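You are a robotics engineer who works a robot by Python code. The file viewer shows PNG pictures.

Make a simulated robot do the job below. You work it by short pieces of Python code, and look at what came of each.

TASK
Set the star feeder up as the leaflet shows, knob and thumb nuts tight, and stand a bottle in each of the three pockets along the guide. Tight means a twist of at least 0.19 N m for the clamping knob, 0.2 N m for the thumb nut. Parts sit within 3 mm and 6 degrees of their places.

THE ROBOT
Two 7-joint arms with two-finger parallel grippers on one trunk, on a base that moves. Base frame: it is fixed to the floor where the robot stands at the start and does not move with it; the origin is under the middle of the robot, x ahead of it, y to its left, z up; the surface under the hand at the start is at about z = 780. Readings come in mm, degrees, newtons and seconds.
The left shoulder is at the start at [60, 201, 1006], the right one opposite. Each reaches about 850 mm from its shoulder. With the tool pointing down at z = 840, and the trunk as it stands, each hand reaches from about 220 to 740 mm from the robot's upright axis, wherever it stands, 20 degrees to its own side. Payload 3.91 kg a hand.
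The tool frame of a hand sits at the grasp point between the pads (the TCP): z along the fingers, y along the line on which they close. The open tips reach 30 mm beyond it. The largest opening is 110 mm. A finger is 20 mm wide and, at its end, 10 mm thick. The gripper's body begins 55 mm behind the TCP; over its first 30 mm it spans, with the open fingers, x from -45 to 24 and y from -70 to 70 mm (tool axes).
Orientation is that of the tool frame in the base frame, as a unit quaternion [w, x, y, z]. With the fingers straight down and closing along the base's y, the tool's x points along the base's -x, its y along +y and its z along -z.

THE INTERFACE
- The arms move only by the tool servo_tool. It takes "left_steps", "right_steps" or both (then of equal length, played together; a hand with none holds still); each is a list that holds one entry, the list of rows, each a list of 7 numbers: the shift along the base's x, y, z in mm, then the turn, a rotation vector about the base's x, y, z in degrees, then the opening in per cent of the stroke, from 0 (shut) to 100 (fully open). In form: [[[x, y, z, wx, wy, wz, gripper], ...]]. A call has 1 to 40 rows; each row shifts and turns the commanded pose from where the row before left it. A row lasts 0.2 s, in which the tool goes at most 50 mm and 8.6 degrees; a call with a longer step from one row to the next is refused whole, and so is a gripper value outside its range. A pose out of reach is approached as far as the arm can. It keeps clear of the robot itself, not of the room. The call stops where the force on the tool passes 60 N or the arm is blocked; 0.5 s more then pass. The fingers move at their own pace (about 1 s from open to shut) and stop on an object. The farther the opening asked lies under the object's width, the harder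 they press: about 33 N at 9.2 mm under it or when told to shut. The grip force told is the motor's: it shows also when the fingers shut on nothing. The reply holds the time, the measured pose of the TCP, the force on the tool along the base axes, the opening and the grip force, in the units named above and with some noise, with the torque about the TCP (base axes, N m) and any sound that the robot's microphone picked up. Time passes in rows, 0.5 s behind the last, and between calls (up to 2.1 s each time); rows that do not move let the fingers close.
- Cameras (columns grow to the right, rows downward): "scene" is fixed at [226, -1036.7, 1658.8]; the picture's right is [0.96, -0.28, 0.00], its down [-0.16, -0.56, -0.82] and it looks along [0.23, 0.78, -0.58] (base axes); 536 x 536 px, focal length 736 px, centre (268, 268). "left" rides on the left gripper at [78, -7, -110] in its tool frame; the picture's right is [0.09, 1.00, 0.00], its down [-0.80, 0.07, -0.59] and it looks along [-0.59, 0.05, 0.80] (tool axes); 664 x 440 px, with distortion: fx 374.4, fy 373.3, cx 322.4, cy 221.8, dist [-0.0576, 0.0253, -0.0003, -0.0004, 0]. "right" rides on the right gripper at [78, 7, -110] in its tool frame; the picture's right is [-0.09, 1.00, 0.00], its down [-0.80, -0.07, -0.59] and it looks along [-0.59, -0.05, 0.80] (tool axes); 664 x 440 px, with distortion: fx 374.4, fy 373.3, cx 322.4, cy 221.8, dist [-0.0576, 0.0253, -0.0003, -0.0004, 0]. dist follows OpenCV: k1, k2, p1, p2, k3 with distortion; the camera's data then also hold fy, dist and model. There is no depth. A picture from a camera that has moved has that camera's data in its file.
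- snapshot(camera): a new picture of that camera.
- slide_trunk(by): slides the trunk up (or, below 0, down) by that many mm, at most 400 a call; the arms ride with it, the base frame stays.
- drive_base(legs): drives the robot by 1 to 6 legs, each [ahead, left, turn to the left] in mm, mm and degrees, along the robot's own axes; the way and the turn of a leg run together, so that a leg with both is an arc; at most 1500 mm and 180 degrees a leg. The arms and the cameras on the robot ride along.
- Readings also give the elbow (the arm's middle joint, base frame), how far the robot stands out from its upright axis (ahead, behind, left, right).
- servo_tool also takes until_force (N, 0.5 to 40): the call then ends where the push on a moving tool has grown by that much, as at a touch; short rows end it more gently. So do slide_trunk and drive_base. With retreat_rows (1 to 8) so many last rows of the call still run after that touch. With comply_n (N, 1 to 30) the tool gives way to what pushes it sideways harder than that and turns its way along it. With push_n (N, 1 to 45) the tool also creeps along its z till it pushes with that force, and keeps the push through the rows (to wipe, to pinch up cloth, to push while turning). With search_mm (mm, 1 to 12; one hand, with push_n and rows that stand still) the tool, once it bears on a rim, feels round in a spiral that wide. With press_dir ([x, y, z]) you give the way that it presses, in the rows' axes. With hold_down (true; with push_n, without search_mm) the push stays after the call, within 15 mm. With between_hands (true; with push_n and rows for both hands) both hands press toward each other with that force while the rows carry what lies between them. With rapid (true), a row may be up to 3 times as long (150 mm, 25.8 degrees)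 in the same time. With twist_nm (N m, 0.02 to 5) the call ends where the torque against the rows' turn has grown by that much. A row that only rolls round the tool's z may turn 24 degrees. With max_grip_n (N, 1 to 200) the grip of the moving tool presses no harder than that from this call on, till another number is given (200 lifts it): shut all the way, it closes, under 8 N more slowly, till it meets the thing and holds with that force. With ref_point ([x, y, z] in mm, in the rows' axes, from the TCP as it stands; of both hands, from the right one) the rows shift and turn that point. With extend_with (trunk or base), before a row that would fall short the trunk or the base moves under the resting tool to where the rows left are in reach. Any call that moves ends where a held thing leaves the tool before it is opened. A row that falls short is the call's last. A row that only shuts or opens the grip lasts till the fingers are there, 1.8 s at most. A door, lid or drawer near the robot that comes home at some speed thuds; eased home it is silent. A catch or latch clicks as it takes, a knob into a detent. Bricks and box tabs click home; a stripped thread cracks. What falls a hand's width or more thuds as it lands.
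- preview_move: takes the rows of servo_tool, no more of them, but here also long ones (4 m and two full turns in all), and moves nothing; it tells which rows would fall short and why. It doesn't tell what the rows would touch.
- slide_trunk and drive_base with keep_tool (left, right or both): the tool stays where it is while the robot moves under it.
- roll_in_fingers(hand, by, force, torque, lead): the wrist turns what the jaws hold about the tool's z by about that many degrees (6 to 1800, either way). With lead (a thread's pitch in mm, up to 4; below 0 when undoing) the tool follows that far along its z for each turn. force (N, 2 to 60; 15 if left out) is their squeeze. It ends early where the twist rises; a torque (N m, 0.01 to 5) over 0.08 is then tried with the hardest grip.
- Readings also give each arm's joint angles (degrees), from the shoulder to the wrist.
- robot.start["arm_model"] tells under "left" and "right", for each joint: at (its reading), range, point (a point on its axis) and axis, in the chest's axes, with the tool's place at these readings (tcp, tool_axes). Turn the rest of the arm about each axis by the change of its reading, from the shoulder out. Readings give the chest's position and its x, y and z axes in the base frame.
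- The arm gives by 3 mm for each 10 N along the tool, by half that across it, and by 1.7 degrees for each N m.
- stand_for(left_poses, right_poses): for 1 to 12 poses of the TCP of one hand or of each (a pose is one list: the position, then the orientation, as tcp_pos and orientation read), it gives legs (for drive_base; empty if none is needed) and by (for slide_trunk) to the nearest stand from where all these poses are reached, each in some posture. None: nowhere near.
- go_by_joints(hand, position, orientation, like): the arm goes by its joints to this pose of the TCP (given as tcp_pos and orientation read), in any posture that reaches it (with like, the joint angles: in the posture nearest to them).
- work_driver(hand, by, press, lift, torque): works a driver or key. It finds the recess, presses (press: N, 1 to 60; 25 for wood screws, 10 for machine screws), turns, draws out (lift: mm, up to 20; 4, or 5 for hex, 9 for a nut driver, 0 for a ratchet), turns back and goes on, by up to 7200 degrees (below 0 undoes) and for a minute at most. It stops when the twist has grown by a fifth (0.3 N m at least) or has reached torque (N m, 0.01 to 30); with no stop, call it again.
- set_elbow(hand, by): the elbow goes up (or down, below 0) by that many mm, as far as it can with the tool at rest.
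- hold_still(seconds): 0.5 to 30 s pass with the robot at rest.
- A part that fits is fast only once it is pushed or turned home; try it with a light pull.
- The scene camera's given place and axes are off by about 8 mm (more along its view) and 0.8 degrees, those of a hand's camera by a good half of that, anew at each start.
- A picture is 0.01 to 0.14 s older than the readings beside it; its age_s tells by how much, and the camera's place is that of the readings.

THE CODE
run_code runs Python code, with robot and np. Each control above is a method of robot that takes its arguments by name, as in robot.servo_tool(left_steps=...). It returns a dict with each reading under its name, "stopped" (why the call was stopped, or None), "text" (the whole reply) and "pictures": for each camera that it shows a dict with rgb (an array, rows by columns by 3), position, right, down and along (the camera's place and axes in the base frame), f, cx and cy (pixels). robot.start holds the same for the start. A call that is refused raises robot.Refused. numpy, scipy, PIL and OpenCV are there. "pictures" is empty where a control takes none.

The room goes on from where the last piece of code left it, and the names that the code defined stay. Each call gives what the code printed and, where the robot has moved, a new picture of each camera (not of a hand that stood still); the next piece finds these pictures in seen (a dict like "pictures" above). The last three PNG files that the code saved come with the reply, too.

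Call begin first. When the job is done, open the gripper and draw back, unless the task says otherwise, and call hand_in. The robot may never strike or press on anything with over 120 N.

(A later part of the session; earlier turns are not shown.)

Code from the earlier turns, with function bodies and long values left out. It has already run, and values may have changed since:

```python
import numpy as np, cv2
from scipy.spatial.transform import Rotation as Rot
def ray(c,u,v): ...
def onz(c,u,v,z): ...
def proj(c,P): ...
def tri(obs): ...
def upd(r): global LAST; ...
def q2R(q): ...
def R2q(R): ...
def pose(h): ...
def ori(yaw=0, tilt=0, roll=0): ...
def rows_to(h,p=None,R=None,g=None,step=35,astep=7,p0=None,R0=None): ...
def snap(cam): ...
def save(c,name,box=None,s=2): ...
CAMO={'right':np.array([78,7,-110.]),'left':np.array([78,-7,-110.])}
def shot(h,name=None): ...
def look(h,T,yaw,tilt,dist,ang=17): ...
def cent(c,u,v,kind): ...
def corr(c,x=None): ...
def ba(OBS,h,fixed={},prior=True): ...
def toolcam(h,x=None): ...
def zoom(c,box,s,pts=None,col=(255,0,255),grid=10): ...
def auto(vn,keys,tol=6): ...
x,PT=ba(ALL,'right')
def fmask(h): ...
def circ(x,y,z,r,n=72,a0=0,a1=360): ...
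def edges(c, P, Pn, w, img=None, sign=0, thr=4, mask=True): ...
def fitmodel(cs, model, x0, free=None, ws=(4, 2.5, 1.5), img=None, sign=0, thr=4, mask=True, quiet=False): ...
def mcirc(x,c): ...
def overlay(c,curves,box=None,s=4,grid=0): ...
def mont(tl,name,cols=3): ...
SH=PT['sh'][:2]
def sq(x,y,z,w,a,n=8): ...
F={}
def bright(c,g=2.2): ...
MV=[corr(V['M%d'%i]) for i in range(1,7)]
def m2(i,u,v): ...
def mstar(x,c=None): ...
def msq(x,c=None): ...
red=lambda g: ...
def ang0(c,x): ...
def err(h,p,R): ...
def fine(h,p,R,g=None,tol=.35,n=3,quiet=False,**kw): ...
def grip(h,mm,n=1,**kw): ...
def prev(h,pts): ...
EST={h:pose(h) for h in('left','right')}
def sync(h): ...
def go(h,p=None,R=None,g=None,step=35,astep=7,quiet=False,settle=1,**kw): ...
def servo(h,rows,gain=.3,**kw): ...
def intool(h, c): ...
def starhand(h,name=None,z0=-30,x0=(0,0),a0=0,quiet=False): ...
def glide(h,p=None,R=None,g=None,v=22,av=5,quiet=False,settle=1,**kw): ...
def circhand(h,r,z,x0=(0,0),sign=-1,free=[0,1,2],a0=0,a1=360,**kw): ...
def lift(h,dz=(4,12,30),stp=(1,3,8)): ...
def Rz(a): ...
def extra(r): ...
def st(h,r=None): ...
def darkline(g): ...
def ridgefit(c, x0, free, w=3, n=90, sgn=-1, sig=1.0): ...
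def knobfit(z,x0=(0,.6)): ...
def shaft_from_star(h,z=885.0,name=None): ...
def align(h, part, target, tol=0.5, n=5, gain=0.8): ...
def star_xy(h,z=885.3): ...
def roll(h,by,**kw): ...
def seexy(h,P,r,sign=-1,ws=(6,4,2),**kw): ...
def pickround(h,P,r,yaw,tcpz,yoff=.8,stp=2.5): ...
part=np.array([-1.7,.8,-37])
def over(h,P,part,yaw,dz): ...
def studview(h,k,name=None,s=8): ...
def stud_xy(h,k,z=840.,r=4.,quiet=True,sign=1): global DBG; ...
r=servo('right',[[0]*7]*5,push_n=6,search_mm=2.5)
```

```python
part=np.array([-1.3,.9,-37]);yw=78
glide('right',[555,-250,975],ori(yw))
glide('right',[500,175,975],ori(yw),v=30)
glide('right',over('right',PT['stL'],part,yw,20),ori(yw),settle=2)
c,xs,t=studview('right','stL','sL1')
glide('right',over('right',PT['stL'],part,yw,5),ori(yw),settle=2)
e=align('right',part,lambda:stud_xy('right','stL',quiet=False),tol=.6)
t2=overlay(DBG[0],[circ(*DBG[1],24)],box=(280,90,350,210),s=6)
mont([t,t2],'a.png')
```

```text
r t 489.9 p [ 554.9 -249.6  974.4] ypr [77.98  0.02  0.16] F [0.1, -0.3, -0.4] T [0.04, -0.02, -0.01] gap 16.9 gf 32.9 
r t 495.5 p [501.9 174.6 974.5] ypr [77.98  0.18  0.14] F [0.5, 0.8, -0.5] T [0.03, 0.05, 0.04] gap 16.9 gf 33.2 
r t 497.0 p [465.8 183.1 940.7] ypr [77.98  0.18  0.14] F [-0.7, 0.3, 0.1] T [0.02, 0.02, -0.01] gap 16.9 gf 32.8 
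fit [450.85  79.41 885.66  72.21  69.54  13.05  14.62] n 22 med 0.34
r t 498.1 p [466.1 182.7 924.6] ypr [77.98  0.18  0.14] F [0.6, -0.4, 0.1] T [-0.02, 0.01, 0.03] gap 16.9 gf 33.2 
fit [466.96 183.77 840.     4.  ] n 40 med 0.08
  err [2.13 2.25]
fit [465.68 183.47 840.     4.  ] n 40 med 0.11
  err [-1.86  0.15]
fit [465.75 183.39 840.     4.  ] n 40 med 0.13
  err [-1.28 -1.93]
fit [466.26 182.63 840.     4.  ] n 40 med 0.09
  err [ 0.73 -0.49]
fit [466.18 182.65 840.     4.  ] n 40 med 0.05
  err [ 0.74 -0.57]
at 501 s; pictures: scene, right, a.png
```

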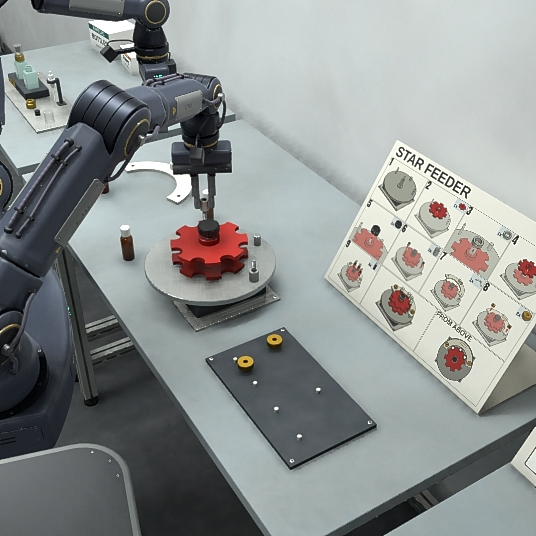

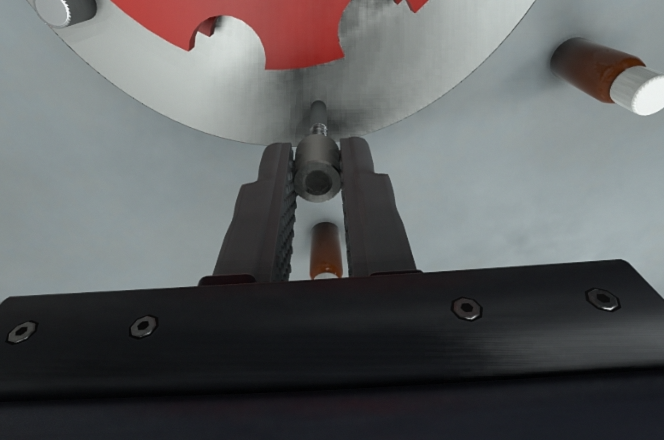

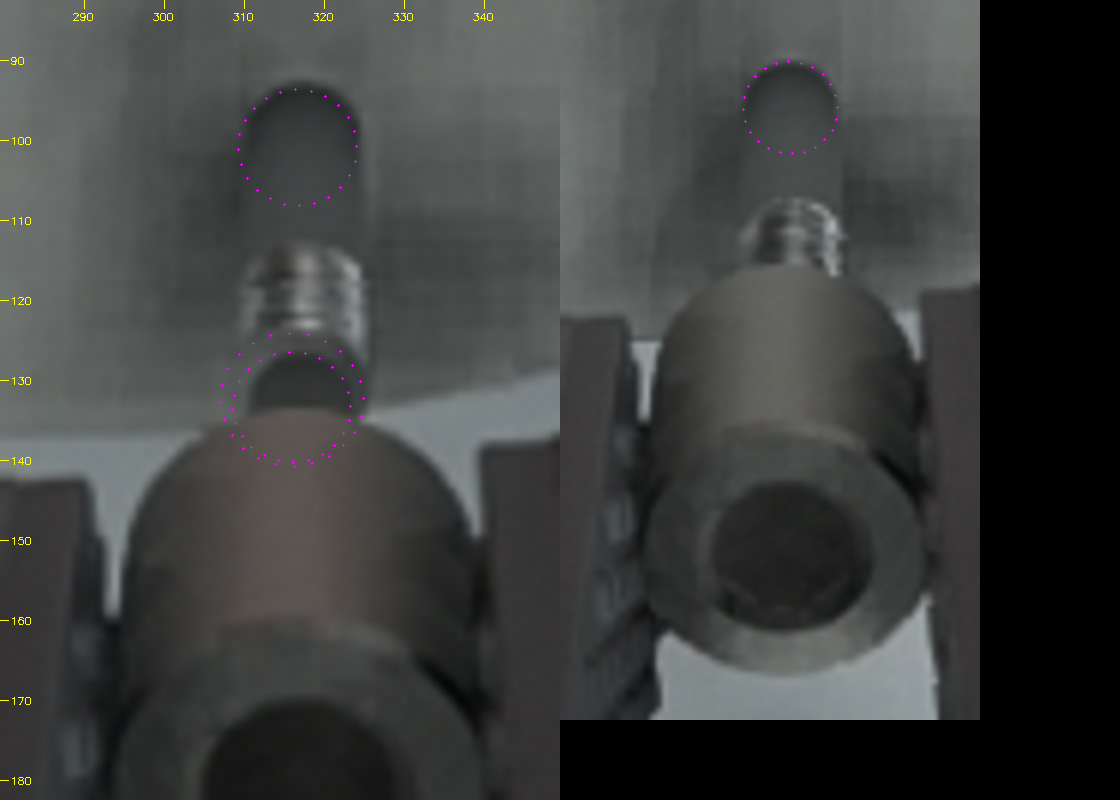

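```python
r=go('right',EST['right'][0]+[0,0,-14],step=1,until_force=4);extra(r)
align('right',part,lambda:stud_xy('right','stL'),n=1)
r=servo('right',[[0]*7]*5,push_n=6,search_mm=2.5);st('right');extra(r)
```

```text
r t 503.6 p [465.9 183.9 918.4] ypr [77.98  0.18  0.14] F [-1.6, -1.4, -0.5] T [-0.04, 0.09, 0.02] gap 16.9 gf 33.0 | stopped in row 11 (right hand): the force on the tool changed by as much as was asked
  err [ 0.78 -0.31]
r t 513.7 p [465.2 182.5 876.4] ypr [78.15 -0.77 -0.33] F [0.9, 1.7, -0.6] T [0.03, 0.01, -0.01] gap 16.9 gf 33.1 | stopped in row 5 (right hand): it sank and bears again, or is held from two sides
  >> the right tool went since the first touch: [-0.5, -1.0, 0.3]
at 514 s; pictures: scene, right
```

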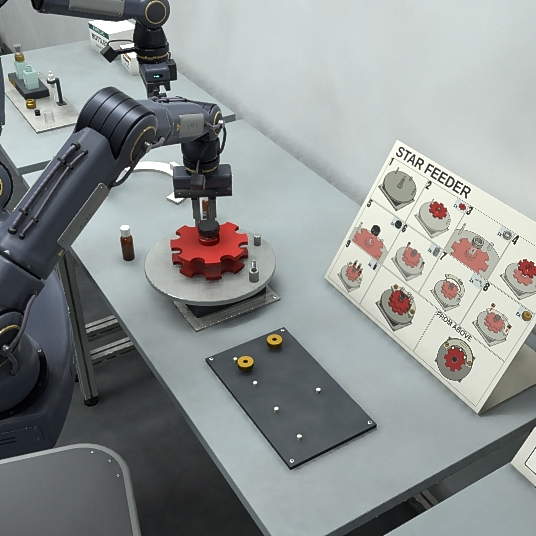

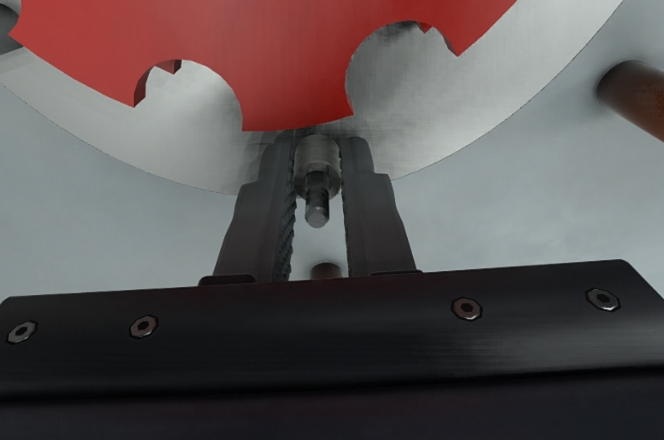

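```python
grip('right',27,n=2)
glide('right',EST['right'][0]+[0,0,100],v=15)
glide('right',[480,-200,1000],ori(30),g=100,v=32,av=8)
GV=[]
for i,(T,yaw,tilt,dist) in enumerate([([450,520,790],25,-5,260),([450,520,790],-20,10,280),([455,520,790],-65,5,300),([470,535,795],-65,15,220)]):
    p,R=look('left',T,yaw,tilt,dist,20)
    glide('left',p,R,av=8,v=30,settle=2)
    GV.append(corr(shot('left','G%d'%i)))
mont([zoom(c,(0,0,664,300),1.4,grid=50) for c in GV],'a.png',2)
```

```text
r t 514.5 p [465.1 180.6 876.5] ypr [78.14 -0.43 -0.2 ] F [0.7, 0.1, 0.0] T [-0.01, -0.02, 0.02] gap 26.8 gf 0.0 
r t 517.4 p [463.7 182.8 976.7] ypr [78.14 -0.43 -0.2 ] F [0.3, 0.2, -0.5] T [-0.02, 0.03, -0.02] gap 26.8 gf 0.1 
r t 522.1 p [ 481.2 -200.4 1000.3] ypr [29.91  0.05  0.25] F [-0.8, -0.5, -0.7] T [0.01, 0.01, 0.02] gap 109.9 gf 0.1 
l t 524.6 p [447.8 526.9 924.6] ypr [24.85  5.39 -0.46] F [-0.1, -0.6, 0.1] T [0.01, 0.0, -0.03] gap 110.2 gf 0.1 
l t 527.7 p [410.  542.2 936.7] ypr [-20.22  -9.92  -0.1 ] F [-0.7, 0.5, -0.6] T [-0.01, -0.01, 0.0] gap 110.2 gf 0.1 
l t 530.0 p [444.6 559.6 958.9] ypr [-65.04  -5.24  -0.33] F [0.4, -0.7, -0.2] T [0.01, 0.0, -0.01] gap 110.2 gf 0.1 
l t 531.7 p [468.2 557.7 890. ] ypr [-65.04 -14.98   0.01] F [-0.1, 0.4, 0.8] T [-0.01, -0.02, -0.02] gap 110.2 gf 0.0
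at 532 s; pictures: scene, right, left, a.png
```

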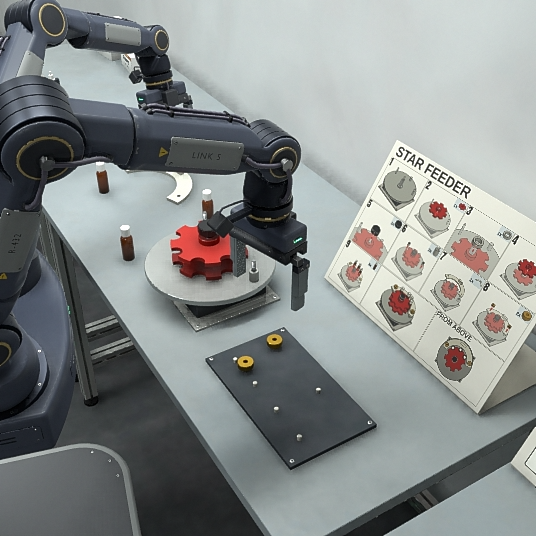

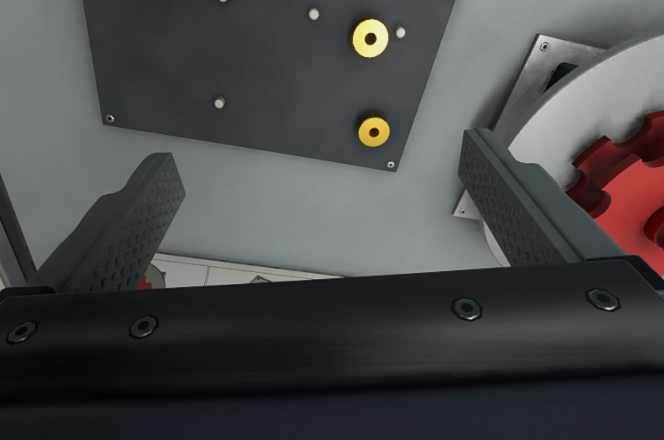

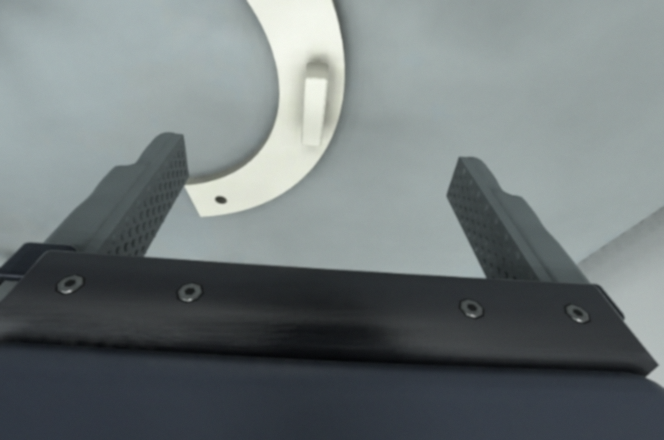

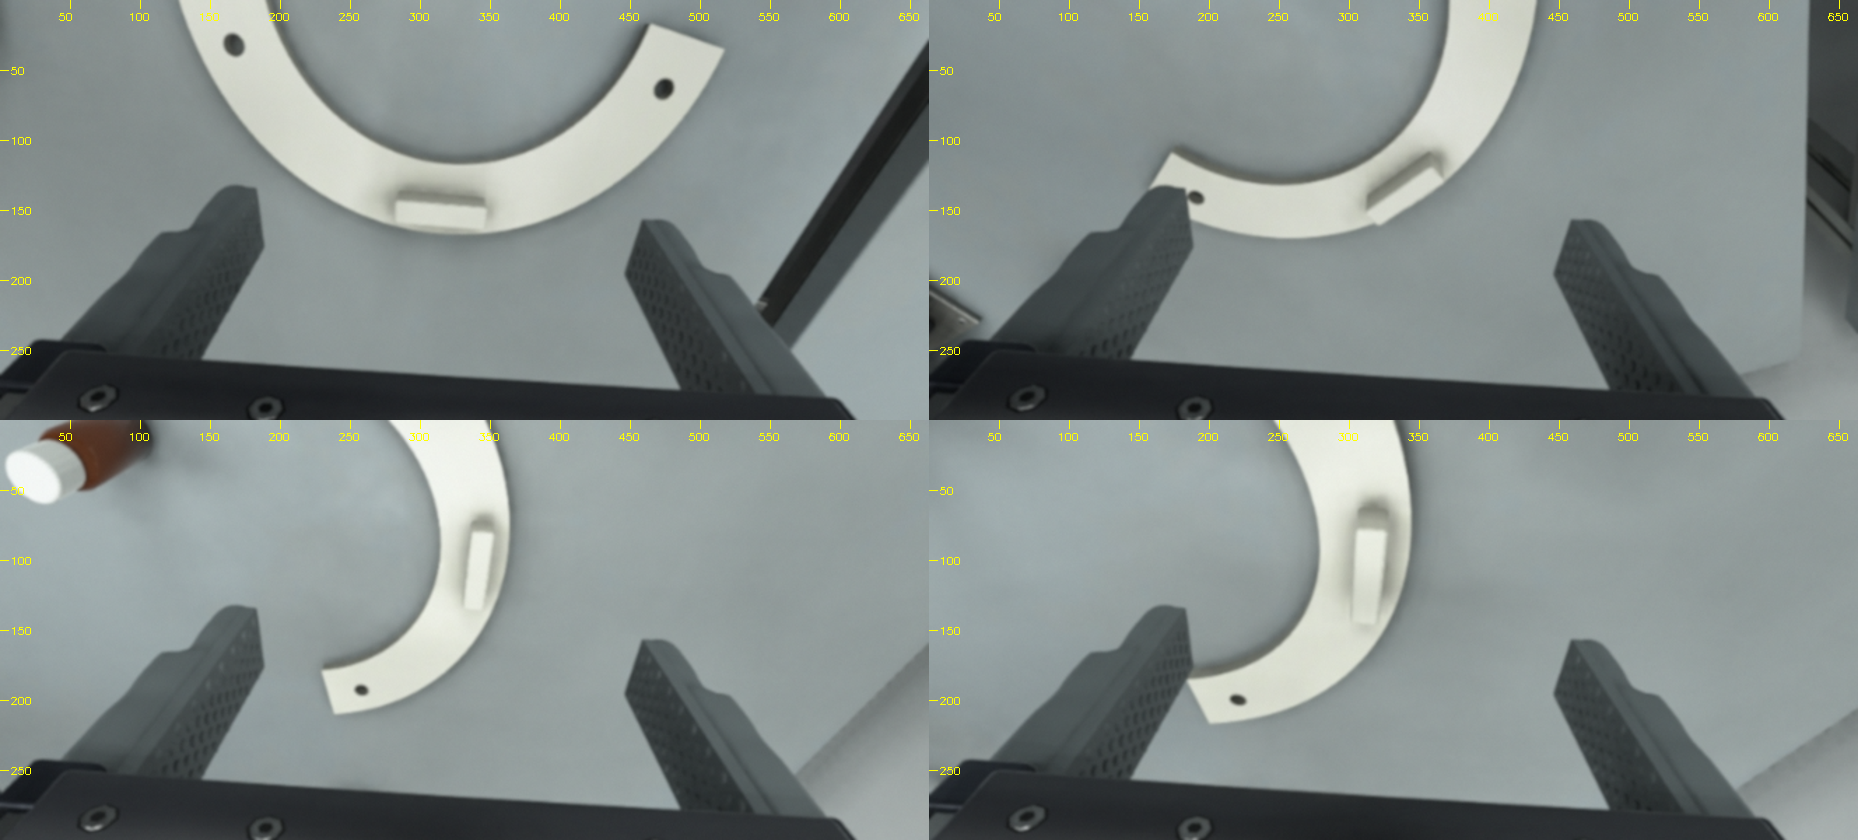

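```python
def gpt(x,r,a,z=0): 
    t=np.radians(x[3]+a);return np.array([x[0]+r*np.cos(t),x[1]+r*np.sin(t),x[2]+z])
def mguide(x,c=None):
    # cx,cy,z,ang,ri,ro,rh,ah,rhole,aend
    P=[];N=[]
    for a in np.linspace(-70,70,36):
        P+=[gpt(x,x[4],a),gpt(x,x[5],a)];N+=[gpt(x,x[4]-.3,a),gpt(x,x[5]+.3,a)]
    for s in(-1,1):
        h=gpt(x,x[6],s*x[7]);P+=list(circ(*h,x[8],16));N+=list(circ(*h,x[8]-.3,16))
        for r in np.linspace(x[4]+4,x[5]-4,8):P.append(gpt(x,r,s*x[9]));N.append(gpt(x,r,s*(x[9]+.2)))
    return np.array(P),np.array(N)
h1=onz(GV[0],167,32,788);h2=onz(GV[0],474,63,788);print(h1,h2,np.linalg.norm(h1-h2))
ang=np.degrees(np.arctan2(*(h2-h1)[1::-1]))-90
cen=(h1+h2)/2-Rz(ang).apply([39.6,0,0])
G=fitmodel(GV+MV[3:5],mguide,[*cen,ang,85,120,103.7,67.5,4.5,78],ws=(8,5,3,2),sign=-1)
print(np.linalg.norm(gpt(G,G[6],G[7])-gpt(G,G[6],-G[7])))
for a,b,cc,d in[((283,143),(314,145),None,None)]:pass
c1_=tri([(GV[0],283,143),(GV[2],332,134),(GV[3],303,144)]);c2_=tri([(GV[0],347,147.5),(GV[2],338,79),(GV[3],306,78)]);c3_=tri([(GV[0],347,162),(GV[2],353,80),(GV[3],327,79)])
for q in(c1_,c2_,c3_):print(Rz(-G[3]).apply(q[0]-[G[0],G[1],0]),q[1])
mont([overlay(c,[mguide(G)[0]],box=(130,0,540,230),s=2.2) for c in GV],'a.png',2)
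```

```text
[454.03 420.64 788.  ] [374.19 595.4  788.  ] 192.12892289484867
fit [378.18 491.44 789.63  24.44  83.22 119.5  103.46  67.59   4.33  80.23] n 568 med 0.25
191.30148869710183
[ 98.9  -21.22 804.9 ] [0.63, 0.56, 0.41]
[ 98.23  20.99 804.3 ] [0.58, 0.52, 0.26]
[108.43  22.   805.17] [0.97, 0.83, 0.5]
at 532 s; pictures: a.png
```

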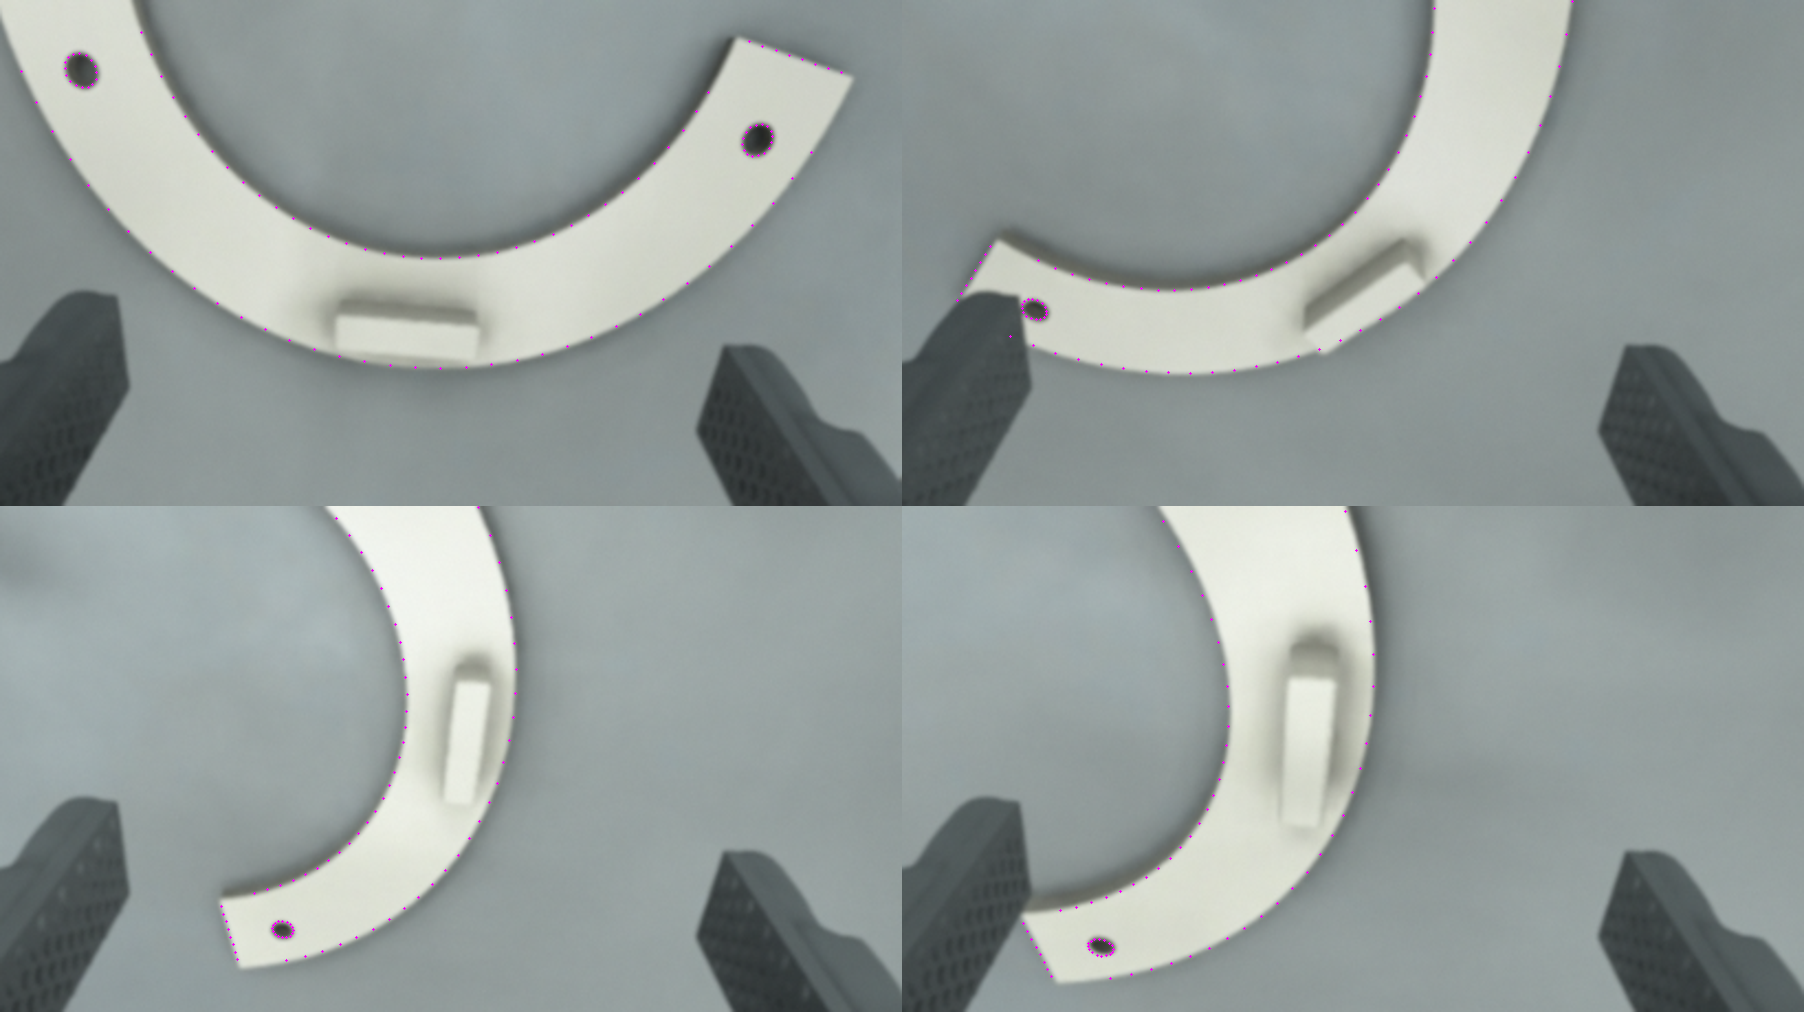

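```python
tab=gpt(G,103.5,0);yw=G[3]-90
glide('left',[*tab[:2],860],ori(yw),g=24,settle=2)
c=corr(shot('left'));G1=fitmodel([c],mguide,[*G[:2],788.5,*G[3:]],free=[0,1,3],sign=-1,ws=(6,4,2))
tab=gpt(G1,103.5,0);yw=G1[3]-90;print(tab,yw)
glide('left',[*tab[:2],840],ori(yw))
r=go('left',[*tab[:2],812],step=1.5,until_force=4);extra(r)
assert r['stopped'] and pose('left')[0][2]<822
def guidehand(x0=None,show=True):
    c=intool('left',shot('left'));c.pop('h')
    x0=[0,-103.5,-30.4,90,*G[4:]] if x0 is None else x0
    x=fitmodel([c],mguide,x0,free=[0,1,2,3],sign=-1,ws=(6,4,2),thr=8)
    return c,x
c,x=guidehand();t1=overlay(c,[mguide(x)[0]],box=(100,0,480,280),s=2.2)
r=grip('left',0,n=4);extra(r)
lift('left',(3,5,14),(1,1.5,3))
c,GH=guidehand();mont([t1,overlay(c,[mguide(GH)[0]],box=(100,0,480,280),s=2.2)],'a.png')
```

```text
l t 533.2 p [471.6 535.4 860.4] ypr [-65.76  -0.1    0.06] F [-0.3, 0.6, 0.0] T [-0.03, 0.02, 0.0] gap 27.1 gf 0.1 
fit [378.29 491.16 788.5   24.19  83.22 119.5  103.46  67.59   4.33  80.23] n 39 med 0.24
[472.7  533.57 788.5 ] -65.8092226889668
l t 534.2 p [472.1 534.2 838.1] ypr [-65.76  -0.1    0.06] F [0.1, -0.8, -0.2] T [0.02, 0.02, 0.03] gap 27.1 gf 0.1 
l t 538.4 p [472.  534.  818.5] ypr [-65.76  -0.1    0.06] F [0.2, -0.3, 0.9] T [0.03, -0.02, -0.01] gap 27.1 gf 0.0 | stopped in row 18 (left hand): the force on the tool changed by as much as was asked
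fit [  -2.06 -101.99  -30.02   89.18   83.22  119.5   103.46   67.59    4.33
   80.23] n 22 med 0.18
l t 539.7 p [471.6 534.  818.7] ypr [-65.76  -0.1    0.06] F [-0.1, -0.4, 0.8] T [0.16, 0.05, -0.01] gap 11.5 gf 33.6 
l t 540.8 p [472.  532.7 818.9] ypr [-65.76  -0.1    0.06] F [-0.4, -0.1, -1.0] T [0.03, 0.01, 0.0] gap 11.5 gf 32.8 
l t 542.1 p [472.5 534.5 826.1] ypr [-65.76  -0.19   0.12] F [0.3, -0.1, -1.2] T [0.02, -0.05, 0.02] gap 11.5 gf 32.7 
l t 543.6 p [471.2 534.3 840.3] ypr [-65.76  -0.1    0.06] F [0.0, -0.2, -0.7] T [0.01, -0.04, 0.01] gap 11.5 gf 33.5 
fit [  -1.77 -103.09  -31.56   90.75   83.22  119.5   103.46   67.59    4.33
   80.23] n 28 med 0.08
at 544 s; pictures: scene, left, a.png
```

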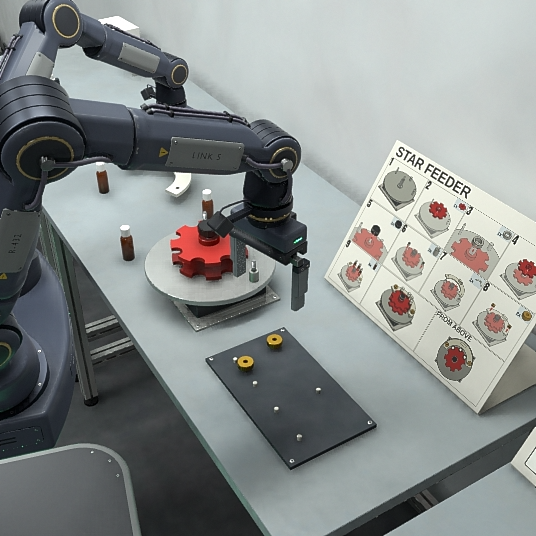

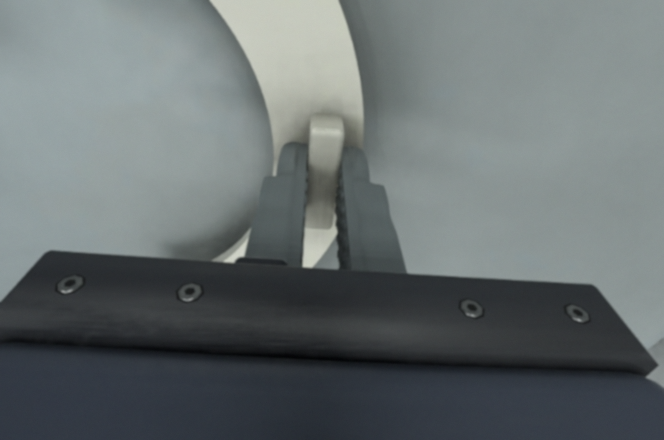

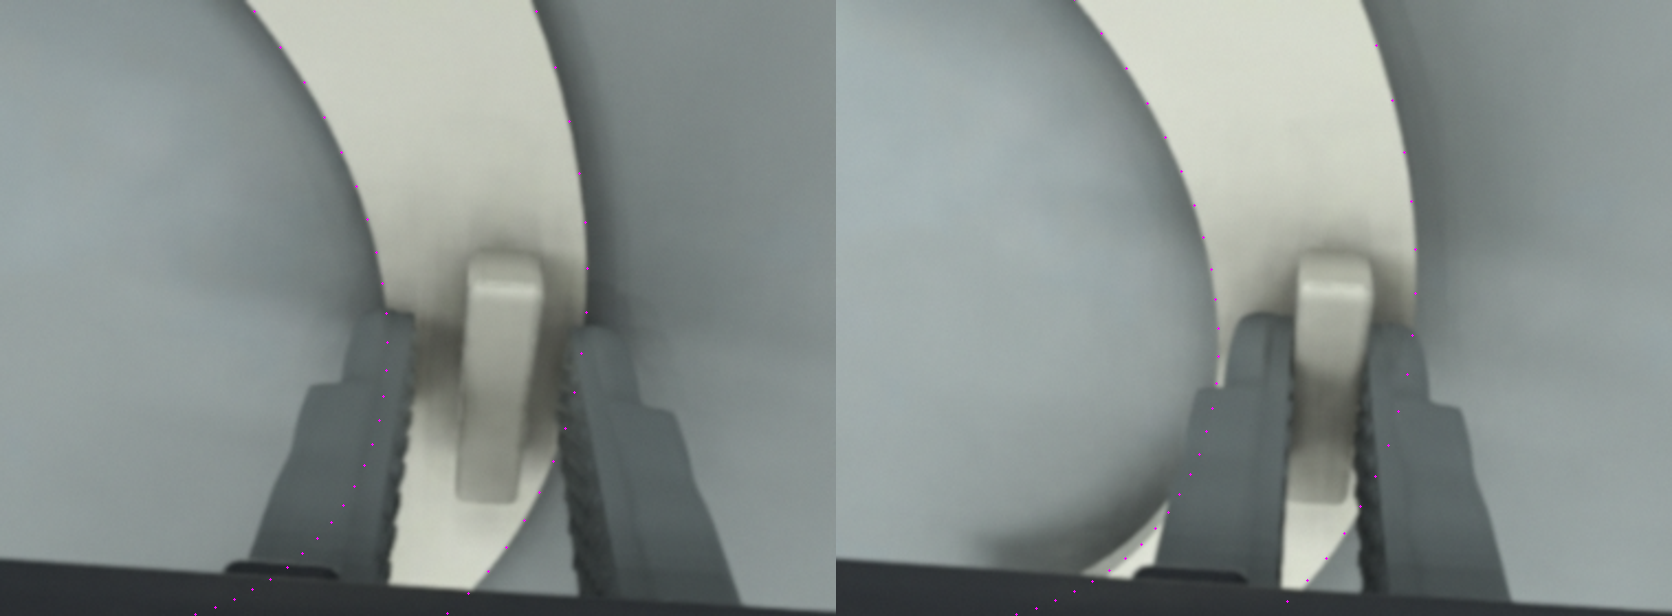

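```python
glide('left',[472,534,975],v=16)
gc=np.array([-1.0,-103.2,0])   # guide centre in the hand
yw=14.65-90
TG=np.array([451.6,80.0,0])-Rz(yw).apply(gc);print(TG)
glide('left',[600,330,975],ori(-70),v=20)
glide('left',[TG[0],TG[1],975],ori(yw),v=20)
glide('left',[TG[0],TG[1],934],ori(yw),v=12,settle=2)
c,GH=guidehand()
Rv=ori(55,12);cam=np.array([370,-110,1095.]);p=cam-Rv.apply(CAMO['right']);print(p)
glide('right',p,Rv,settle=2)
c=corr(shot('right','GR1'))
mont([zoom(c,(100,0,560,290),3,grid=50)],'a.png')
```

```text
l t 546.7 p [471.8 534.  974. ] ypr [-65.76  -0.1    0.06] F [-0.3, -0.5, -1.3] T [-0.01, -0.01, 0.02] gap 11.5 gf 32.8 
[551.7  105.13   0.  ]
l t 550.8 p [600.2 328.9 974.2] ypr [-69.89   0.03  -0.16] F [0.2, 0.4, -0.9] T [0.03, -0.04, -0.01] gap 11.5 gf 32.4 
l t 555.3 p [552.7 103.7 973.2] ypr [-75.3    0.18  -0.14] F [-0.6, 0.8, -1.3] T [0.02, -0.04, 0.02] gap 11.5 gf 33.6 
l t 557.0 p [550.6 107.  934.3] ypr [-75.3    0.11  -0.23] F [0.1, 0.2, -1.4] T [0.01, -0.01, -0.04] gap 11.5 gf 33.2 
fit [  -1.93 -103.13  -31.35   90.74   83.22  119.5   103.46   67.59    4.33
   80.23] n 27 med 0.19
[ 432.61  -32.78 1003.62]
r t 560.2 p [ 434.5  -34.1 1002.3] ypr [ 54.79 -11.81   0.34] F [0.3, 1.3, -0.7] T [-0.02, 0.03, 0.0] gap 109.9 gf 0.1
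at 560 s; pictures: scene, right, left, a.png
```

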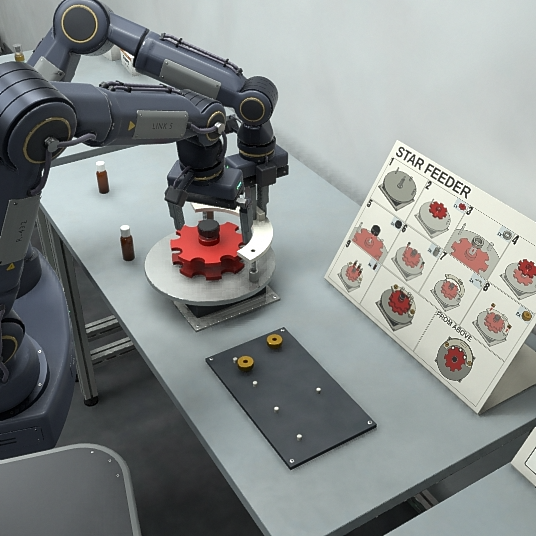

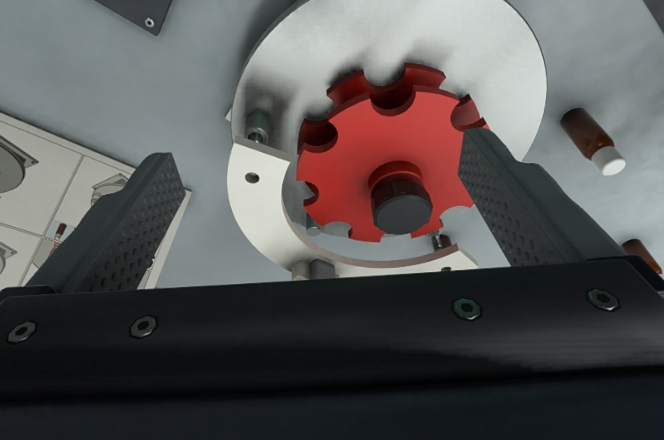

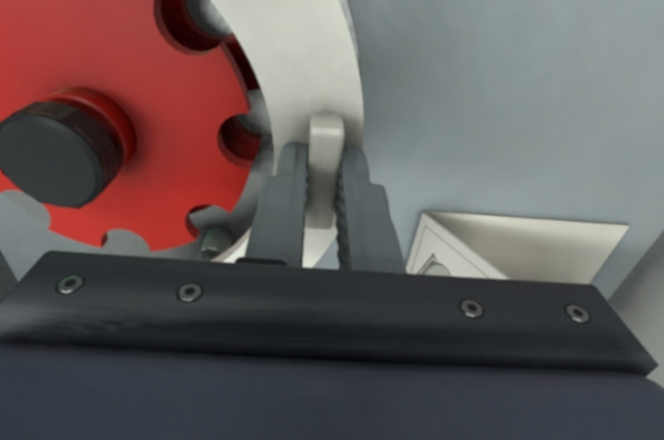

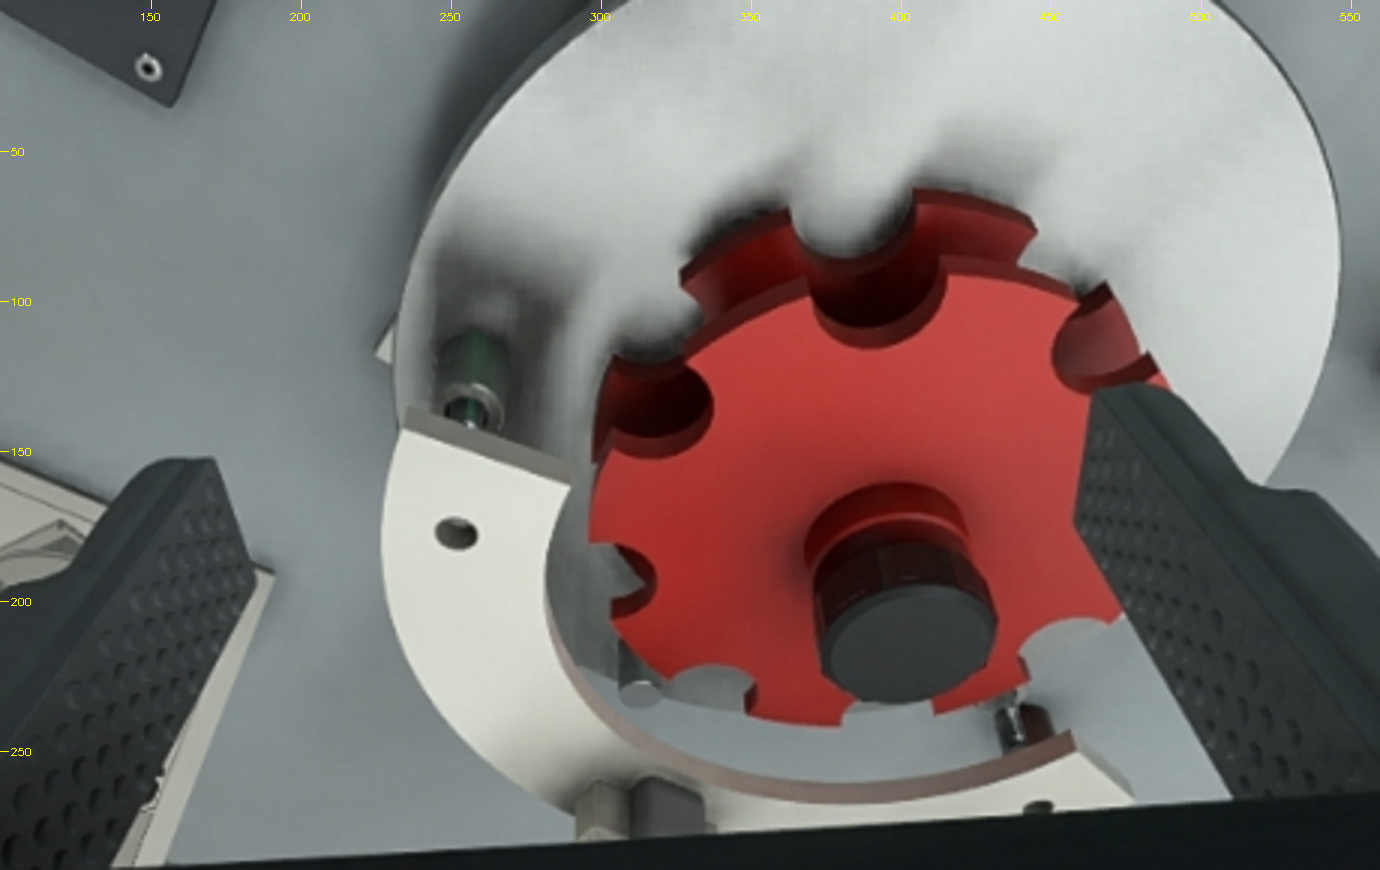

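```python
glide('left',[TG[0],TG[1],926],ori(yw),v=6,settle=2)
def mguide6(x,c=None):
    P,N=mguide([0,0,0,0,*G[4:]]);R=Rot.from_euler('ZYX',x[3:6],degrees=True)
    return R.apply(P)+x[:3],R.apply(N)+x[:3]
def gholes(x):
    R=Rot.from_euler('ZYX',x[3:6],degrees=True);return [R.apply(gpt([0,0,0,0],103.6,s*67.55))+x[:3] for s in(-1,1)]
def register(c):
    xs=fitmodel([c],mstar,[*SH,885.0,*F['starA'][3:6],14.65],free=[0,1,2,6],img=red,sign=-1,ws=(5,3,2),quiet=True)
    d=dict(c);Rr=Rz(14.65-xs[6]);d['position']=Rr.apply(c['position']-xs[:3])+[*SH,885.0]
    for k in('right','down','along'):d[k]=Rr.apply(c[k])
    return d,xs
def guideview(x0,name=None):
    c,xs=register(corr(shot('right',name)))
    x=fitmodel([c],mguide6,x0,free=[0,1,2,3],sign=-1,ws=(6,4,2),thr=8,quiet=True)
    x=fitmodel([c],mguide6,x,sign=-1,ws=(2.5,1.5),thr=8)
    H=gholes(x);print(' star',xs[[0,1,2,6]],' holeR-stud',H[0]-PT['stR'],' holeL-stud',H[1]-PT['stL'])
    return c,x
tl=[];GC=[]
for Rv,cam in((ori(55,24),[365,-110,1095.]),(ori(20,18),[320,10,1110.])):
    p=np.array(cam)-Rv.apply(CAMO['right']);print(p)
    glide('right',p,Rv,settle=2)
    c,x=guideview([*SH,895.5,14.65,0,0]);GC.append(c)
    tl.append(overlay(c,[mguide6(x)[0],mstar([*SH,885.0,*F['starA'][3:6],14.65])[0]],box=(130,0,530,270),s=2.4))
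x=fitmodel(GC,mguide6,x,sign=-1,ws=(3,2,1.5),thr=8);H=gholes(x);print(H[0]-PT['stR'],H[1]-PT['stL'])
mont(tl,'a.png',2)
```

```text
l t 561.3 p [551.8 106.2 926.4] ypr [-75.3    0.18  -0.14] F [0.1, -0.1, -1.6] T [0.03, 0.0, -0.02] gap 11.5 gf 32.8 
[ 437.27  -19.   1026.24]
r t 562.6 p [ 437.8  -19.6 1025.6] ypr [ 55.04 -24.02   0.12] F [-0.7, -0.1, -0.4] T [0.02, 0.01, -0.01] gap 109.9 gf 0.0 
fit [452.23  81.82 895.66  14.79   0.07   0.26] n 102 med 0.12
 star [452.82  80.38 885.24  14.62]  holeR-stud [ 0.54  1.88 11.91]  holeL-stud [ 0.14  1.51 12.79]
[ 424.04   40.42 1029.49]
r t 565.5 p [ 423.7   41.  1029.5] ypr [ 19.83 -18.21  -0.03] F [0.0, -0.2, 0.2] T [0.03, 0.04, -0.02] gap 109.9 gf 0.0 
fit [451.95  82.18 896.25  14.7    0.34   0.13] n 94 med 0.14
 star [451.68  80.21 885.68  14.59]  holeR-stud [ 0.13  2.13 12.53]  holeL-stud [ 0.05  1.85 12.98]
fit [452.32  81.95 895.66  14.83   0.12   0.32] n 197 med 0.17
[ 0.69  2.04 11.78] [ 0.17  1.64 12.84]
at 566 s; pictures: scene, right, left, a.png
```

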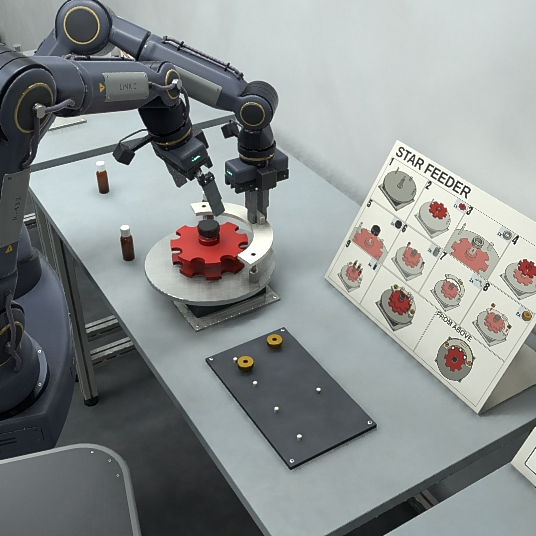

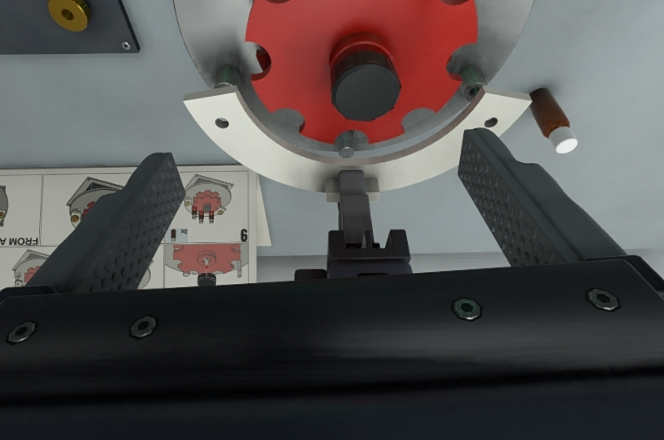

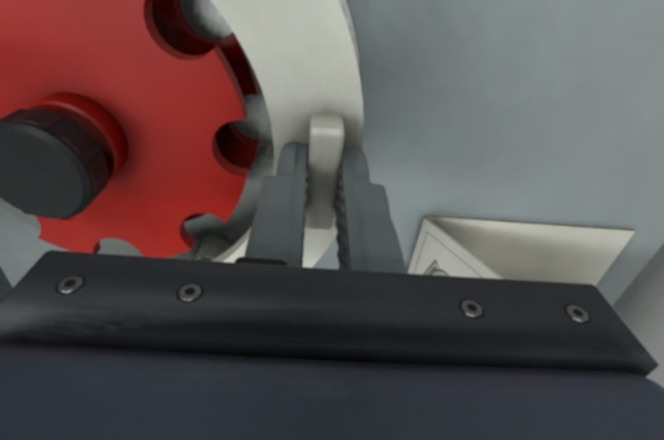

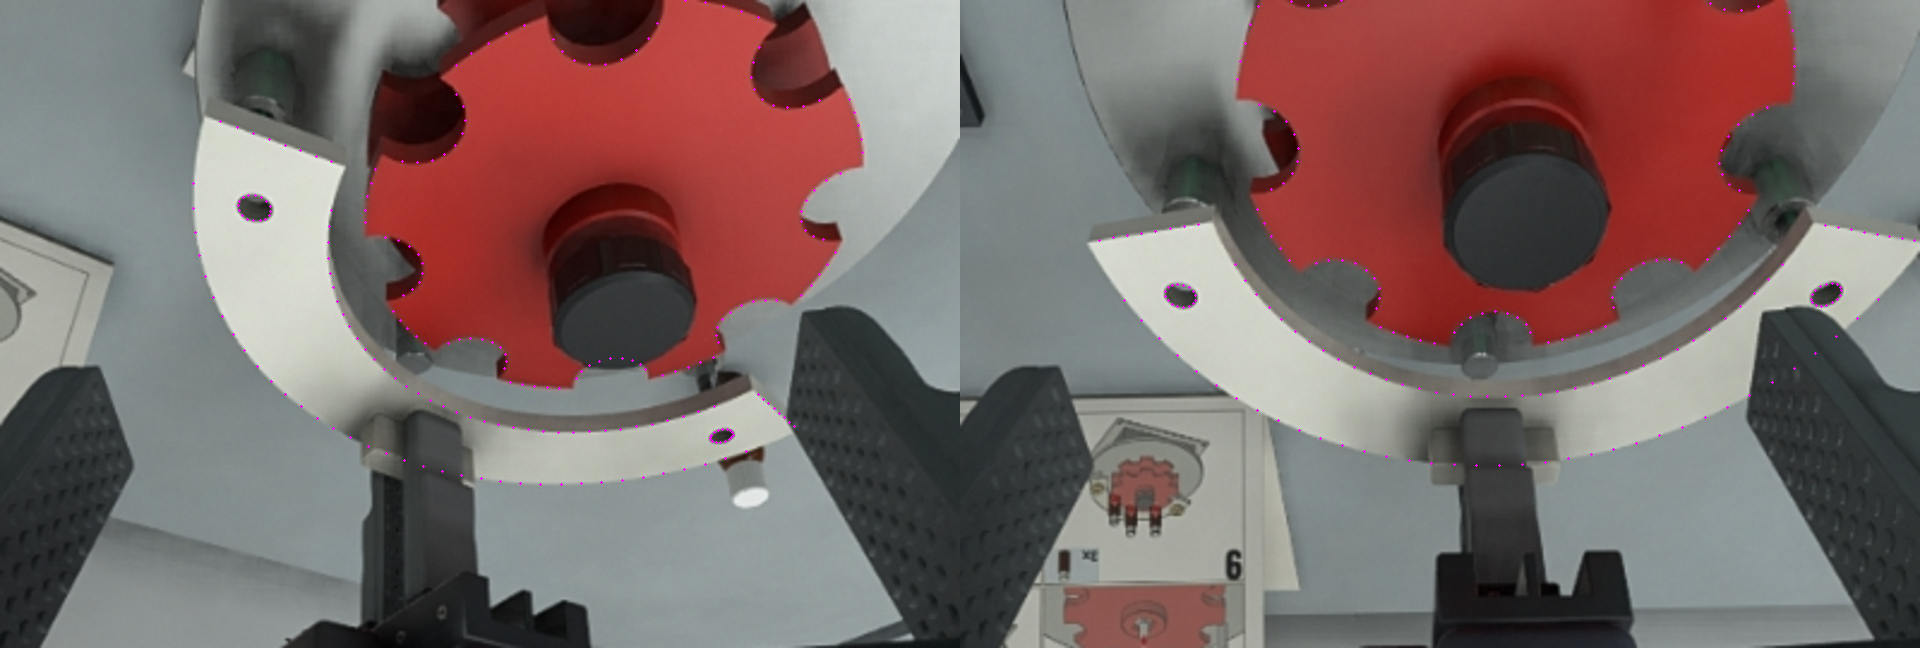

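```python
gx=x
def gerr():
    global gx
    c,gx=guideview(gx);H=gholes(gx);return ((H[0]-PT['stR'])+(H[1]-PT['stL']))/2
e=gerr()
for i in range(5):
    if np.linalg.norm(e[:2])<.5:break
    dz=-1.0 if e[2]>10.5 else 0
    go('left',EST['left'][0]+[-.7*e[0],-.7*e[1],dz],settle=2,quiet=True);e=gerr()
z0=pose('left')[0][2]
r=go('left',EST['left'][0]+[0,0,-12],step=.8,until_force=3);extra(r)
gx[2]+=pose('left')[0][2]-z0;e=gerr()
```

```text
fit [451.94  82.18 896.27  14.7    0.34   0.13] n 94 med 0.13
 star [451.67  80.2  885.68  14.59]  holeR-stud [ 0.13  2.13 12.56]  holeL-stud [ 0.03  1.85 12.98]
fit [451.42  80.75 895.01  14.77   0.32   0.17] n 97 med 0.11
 star [451.71  80.27 885.66  14.57]  holeR-stud [-0.29  0.78 11.24]  holeL-stud [-0.62  0.43 11.81]
fit [451.58  80.04 893.77  14.8    0.33   0.23] n 96 med 0.13
 star [451.73  80.3  885.64  14.57]  holeR-stud [-0.09  0.11  9.9 ]  holeL-stud [-0.52 -0.27 10.67]
l t 570.2 p [552.4 104.1 912.4] ypr [-75.46   0.16   0.02] F [-0.3, 0.2, -1.0] T [0.04, -0.05, 0.03] gap 11.5 gf 33.1 
fit [452.55  79.54 882.19  14.69   0.31   0.15] n 105 med 0.11
 star [451.73  80.28 885.65  14.57]  holeR-stud [ 0.72 -0.51 -1.55]  holeL-stud [ 0.65 -0.79 -1.03]
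at 570 s; pictures: scene, left
```

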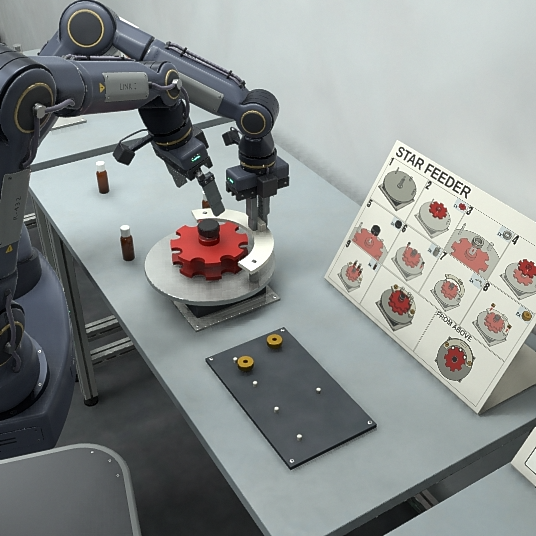

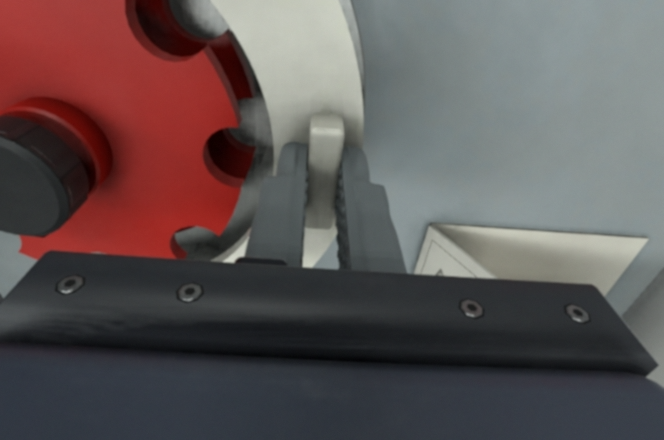

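```python
z0=pose('left')[0][2]
r=go('left',EST['left'][0]+[-.2,.2,-18],step=.9,until_force=5);extra(r)
gx[2]+=pose('left')[0][2]-z0;e=gerr()
c=shot('right');mont([zoom(c,(150,0,540,230),3.5,grid=0)],'a.png')
```

```text
l t 574.1 p [553.  104.  900.6] ypr [-75.46   0.09  -0.07] F [0.9, 0.8, -0.2] T [0.01, -0.06, -0.04] gap 11.5 gf 33.4 | stopped in row 17 (left hand): the force on the tool changed by as much as was asked
fit [451.82  79.88 870.03  14.54   0.28  -0.03] n 89 med 0.13
 star [451.74  80.28 885.58  14.59]  holeR-stud [ -0.22  -0.34 -13.38]  holeL-stud [  0.19  -0.49 -13.47]
at 574 s; pictures: scene, left, a.png
```

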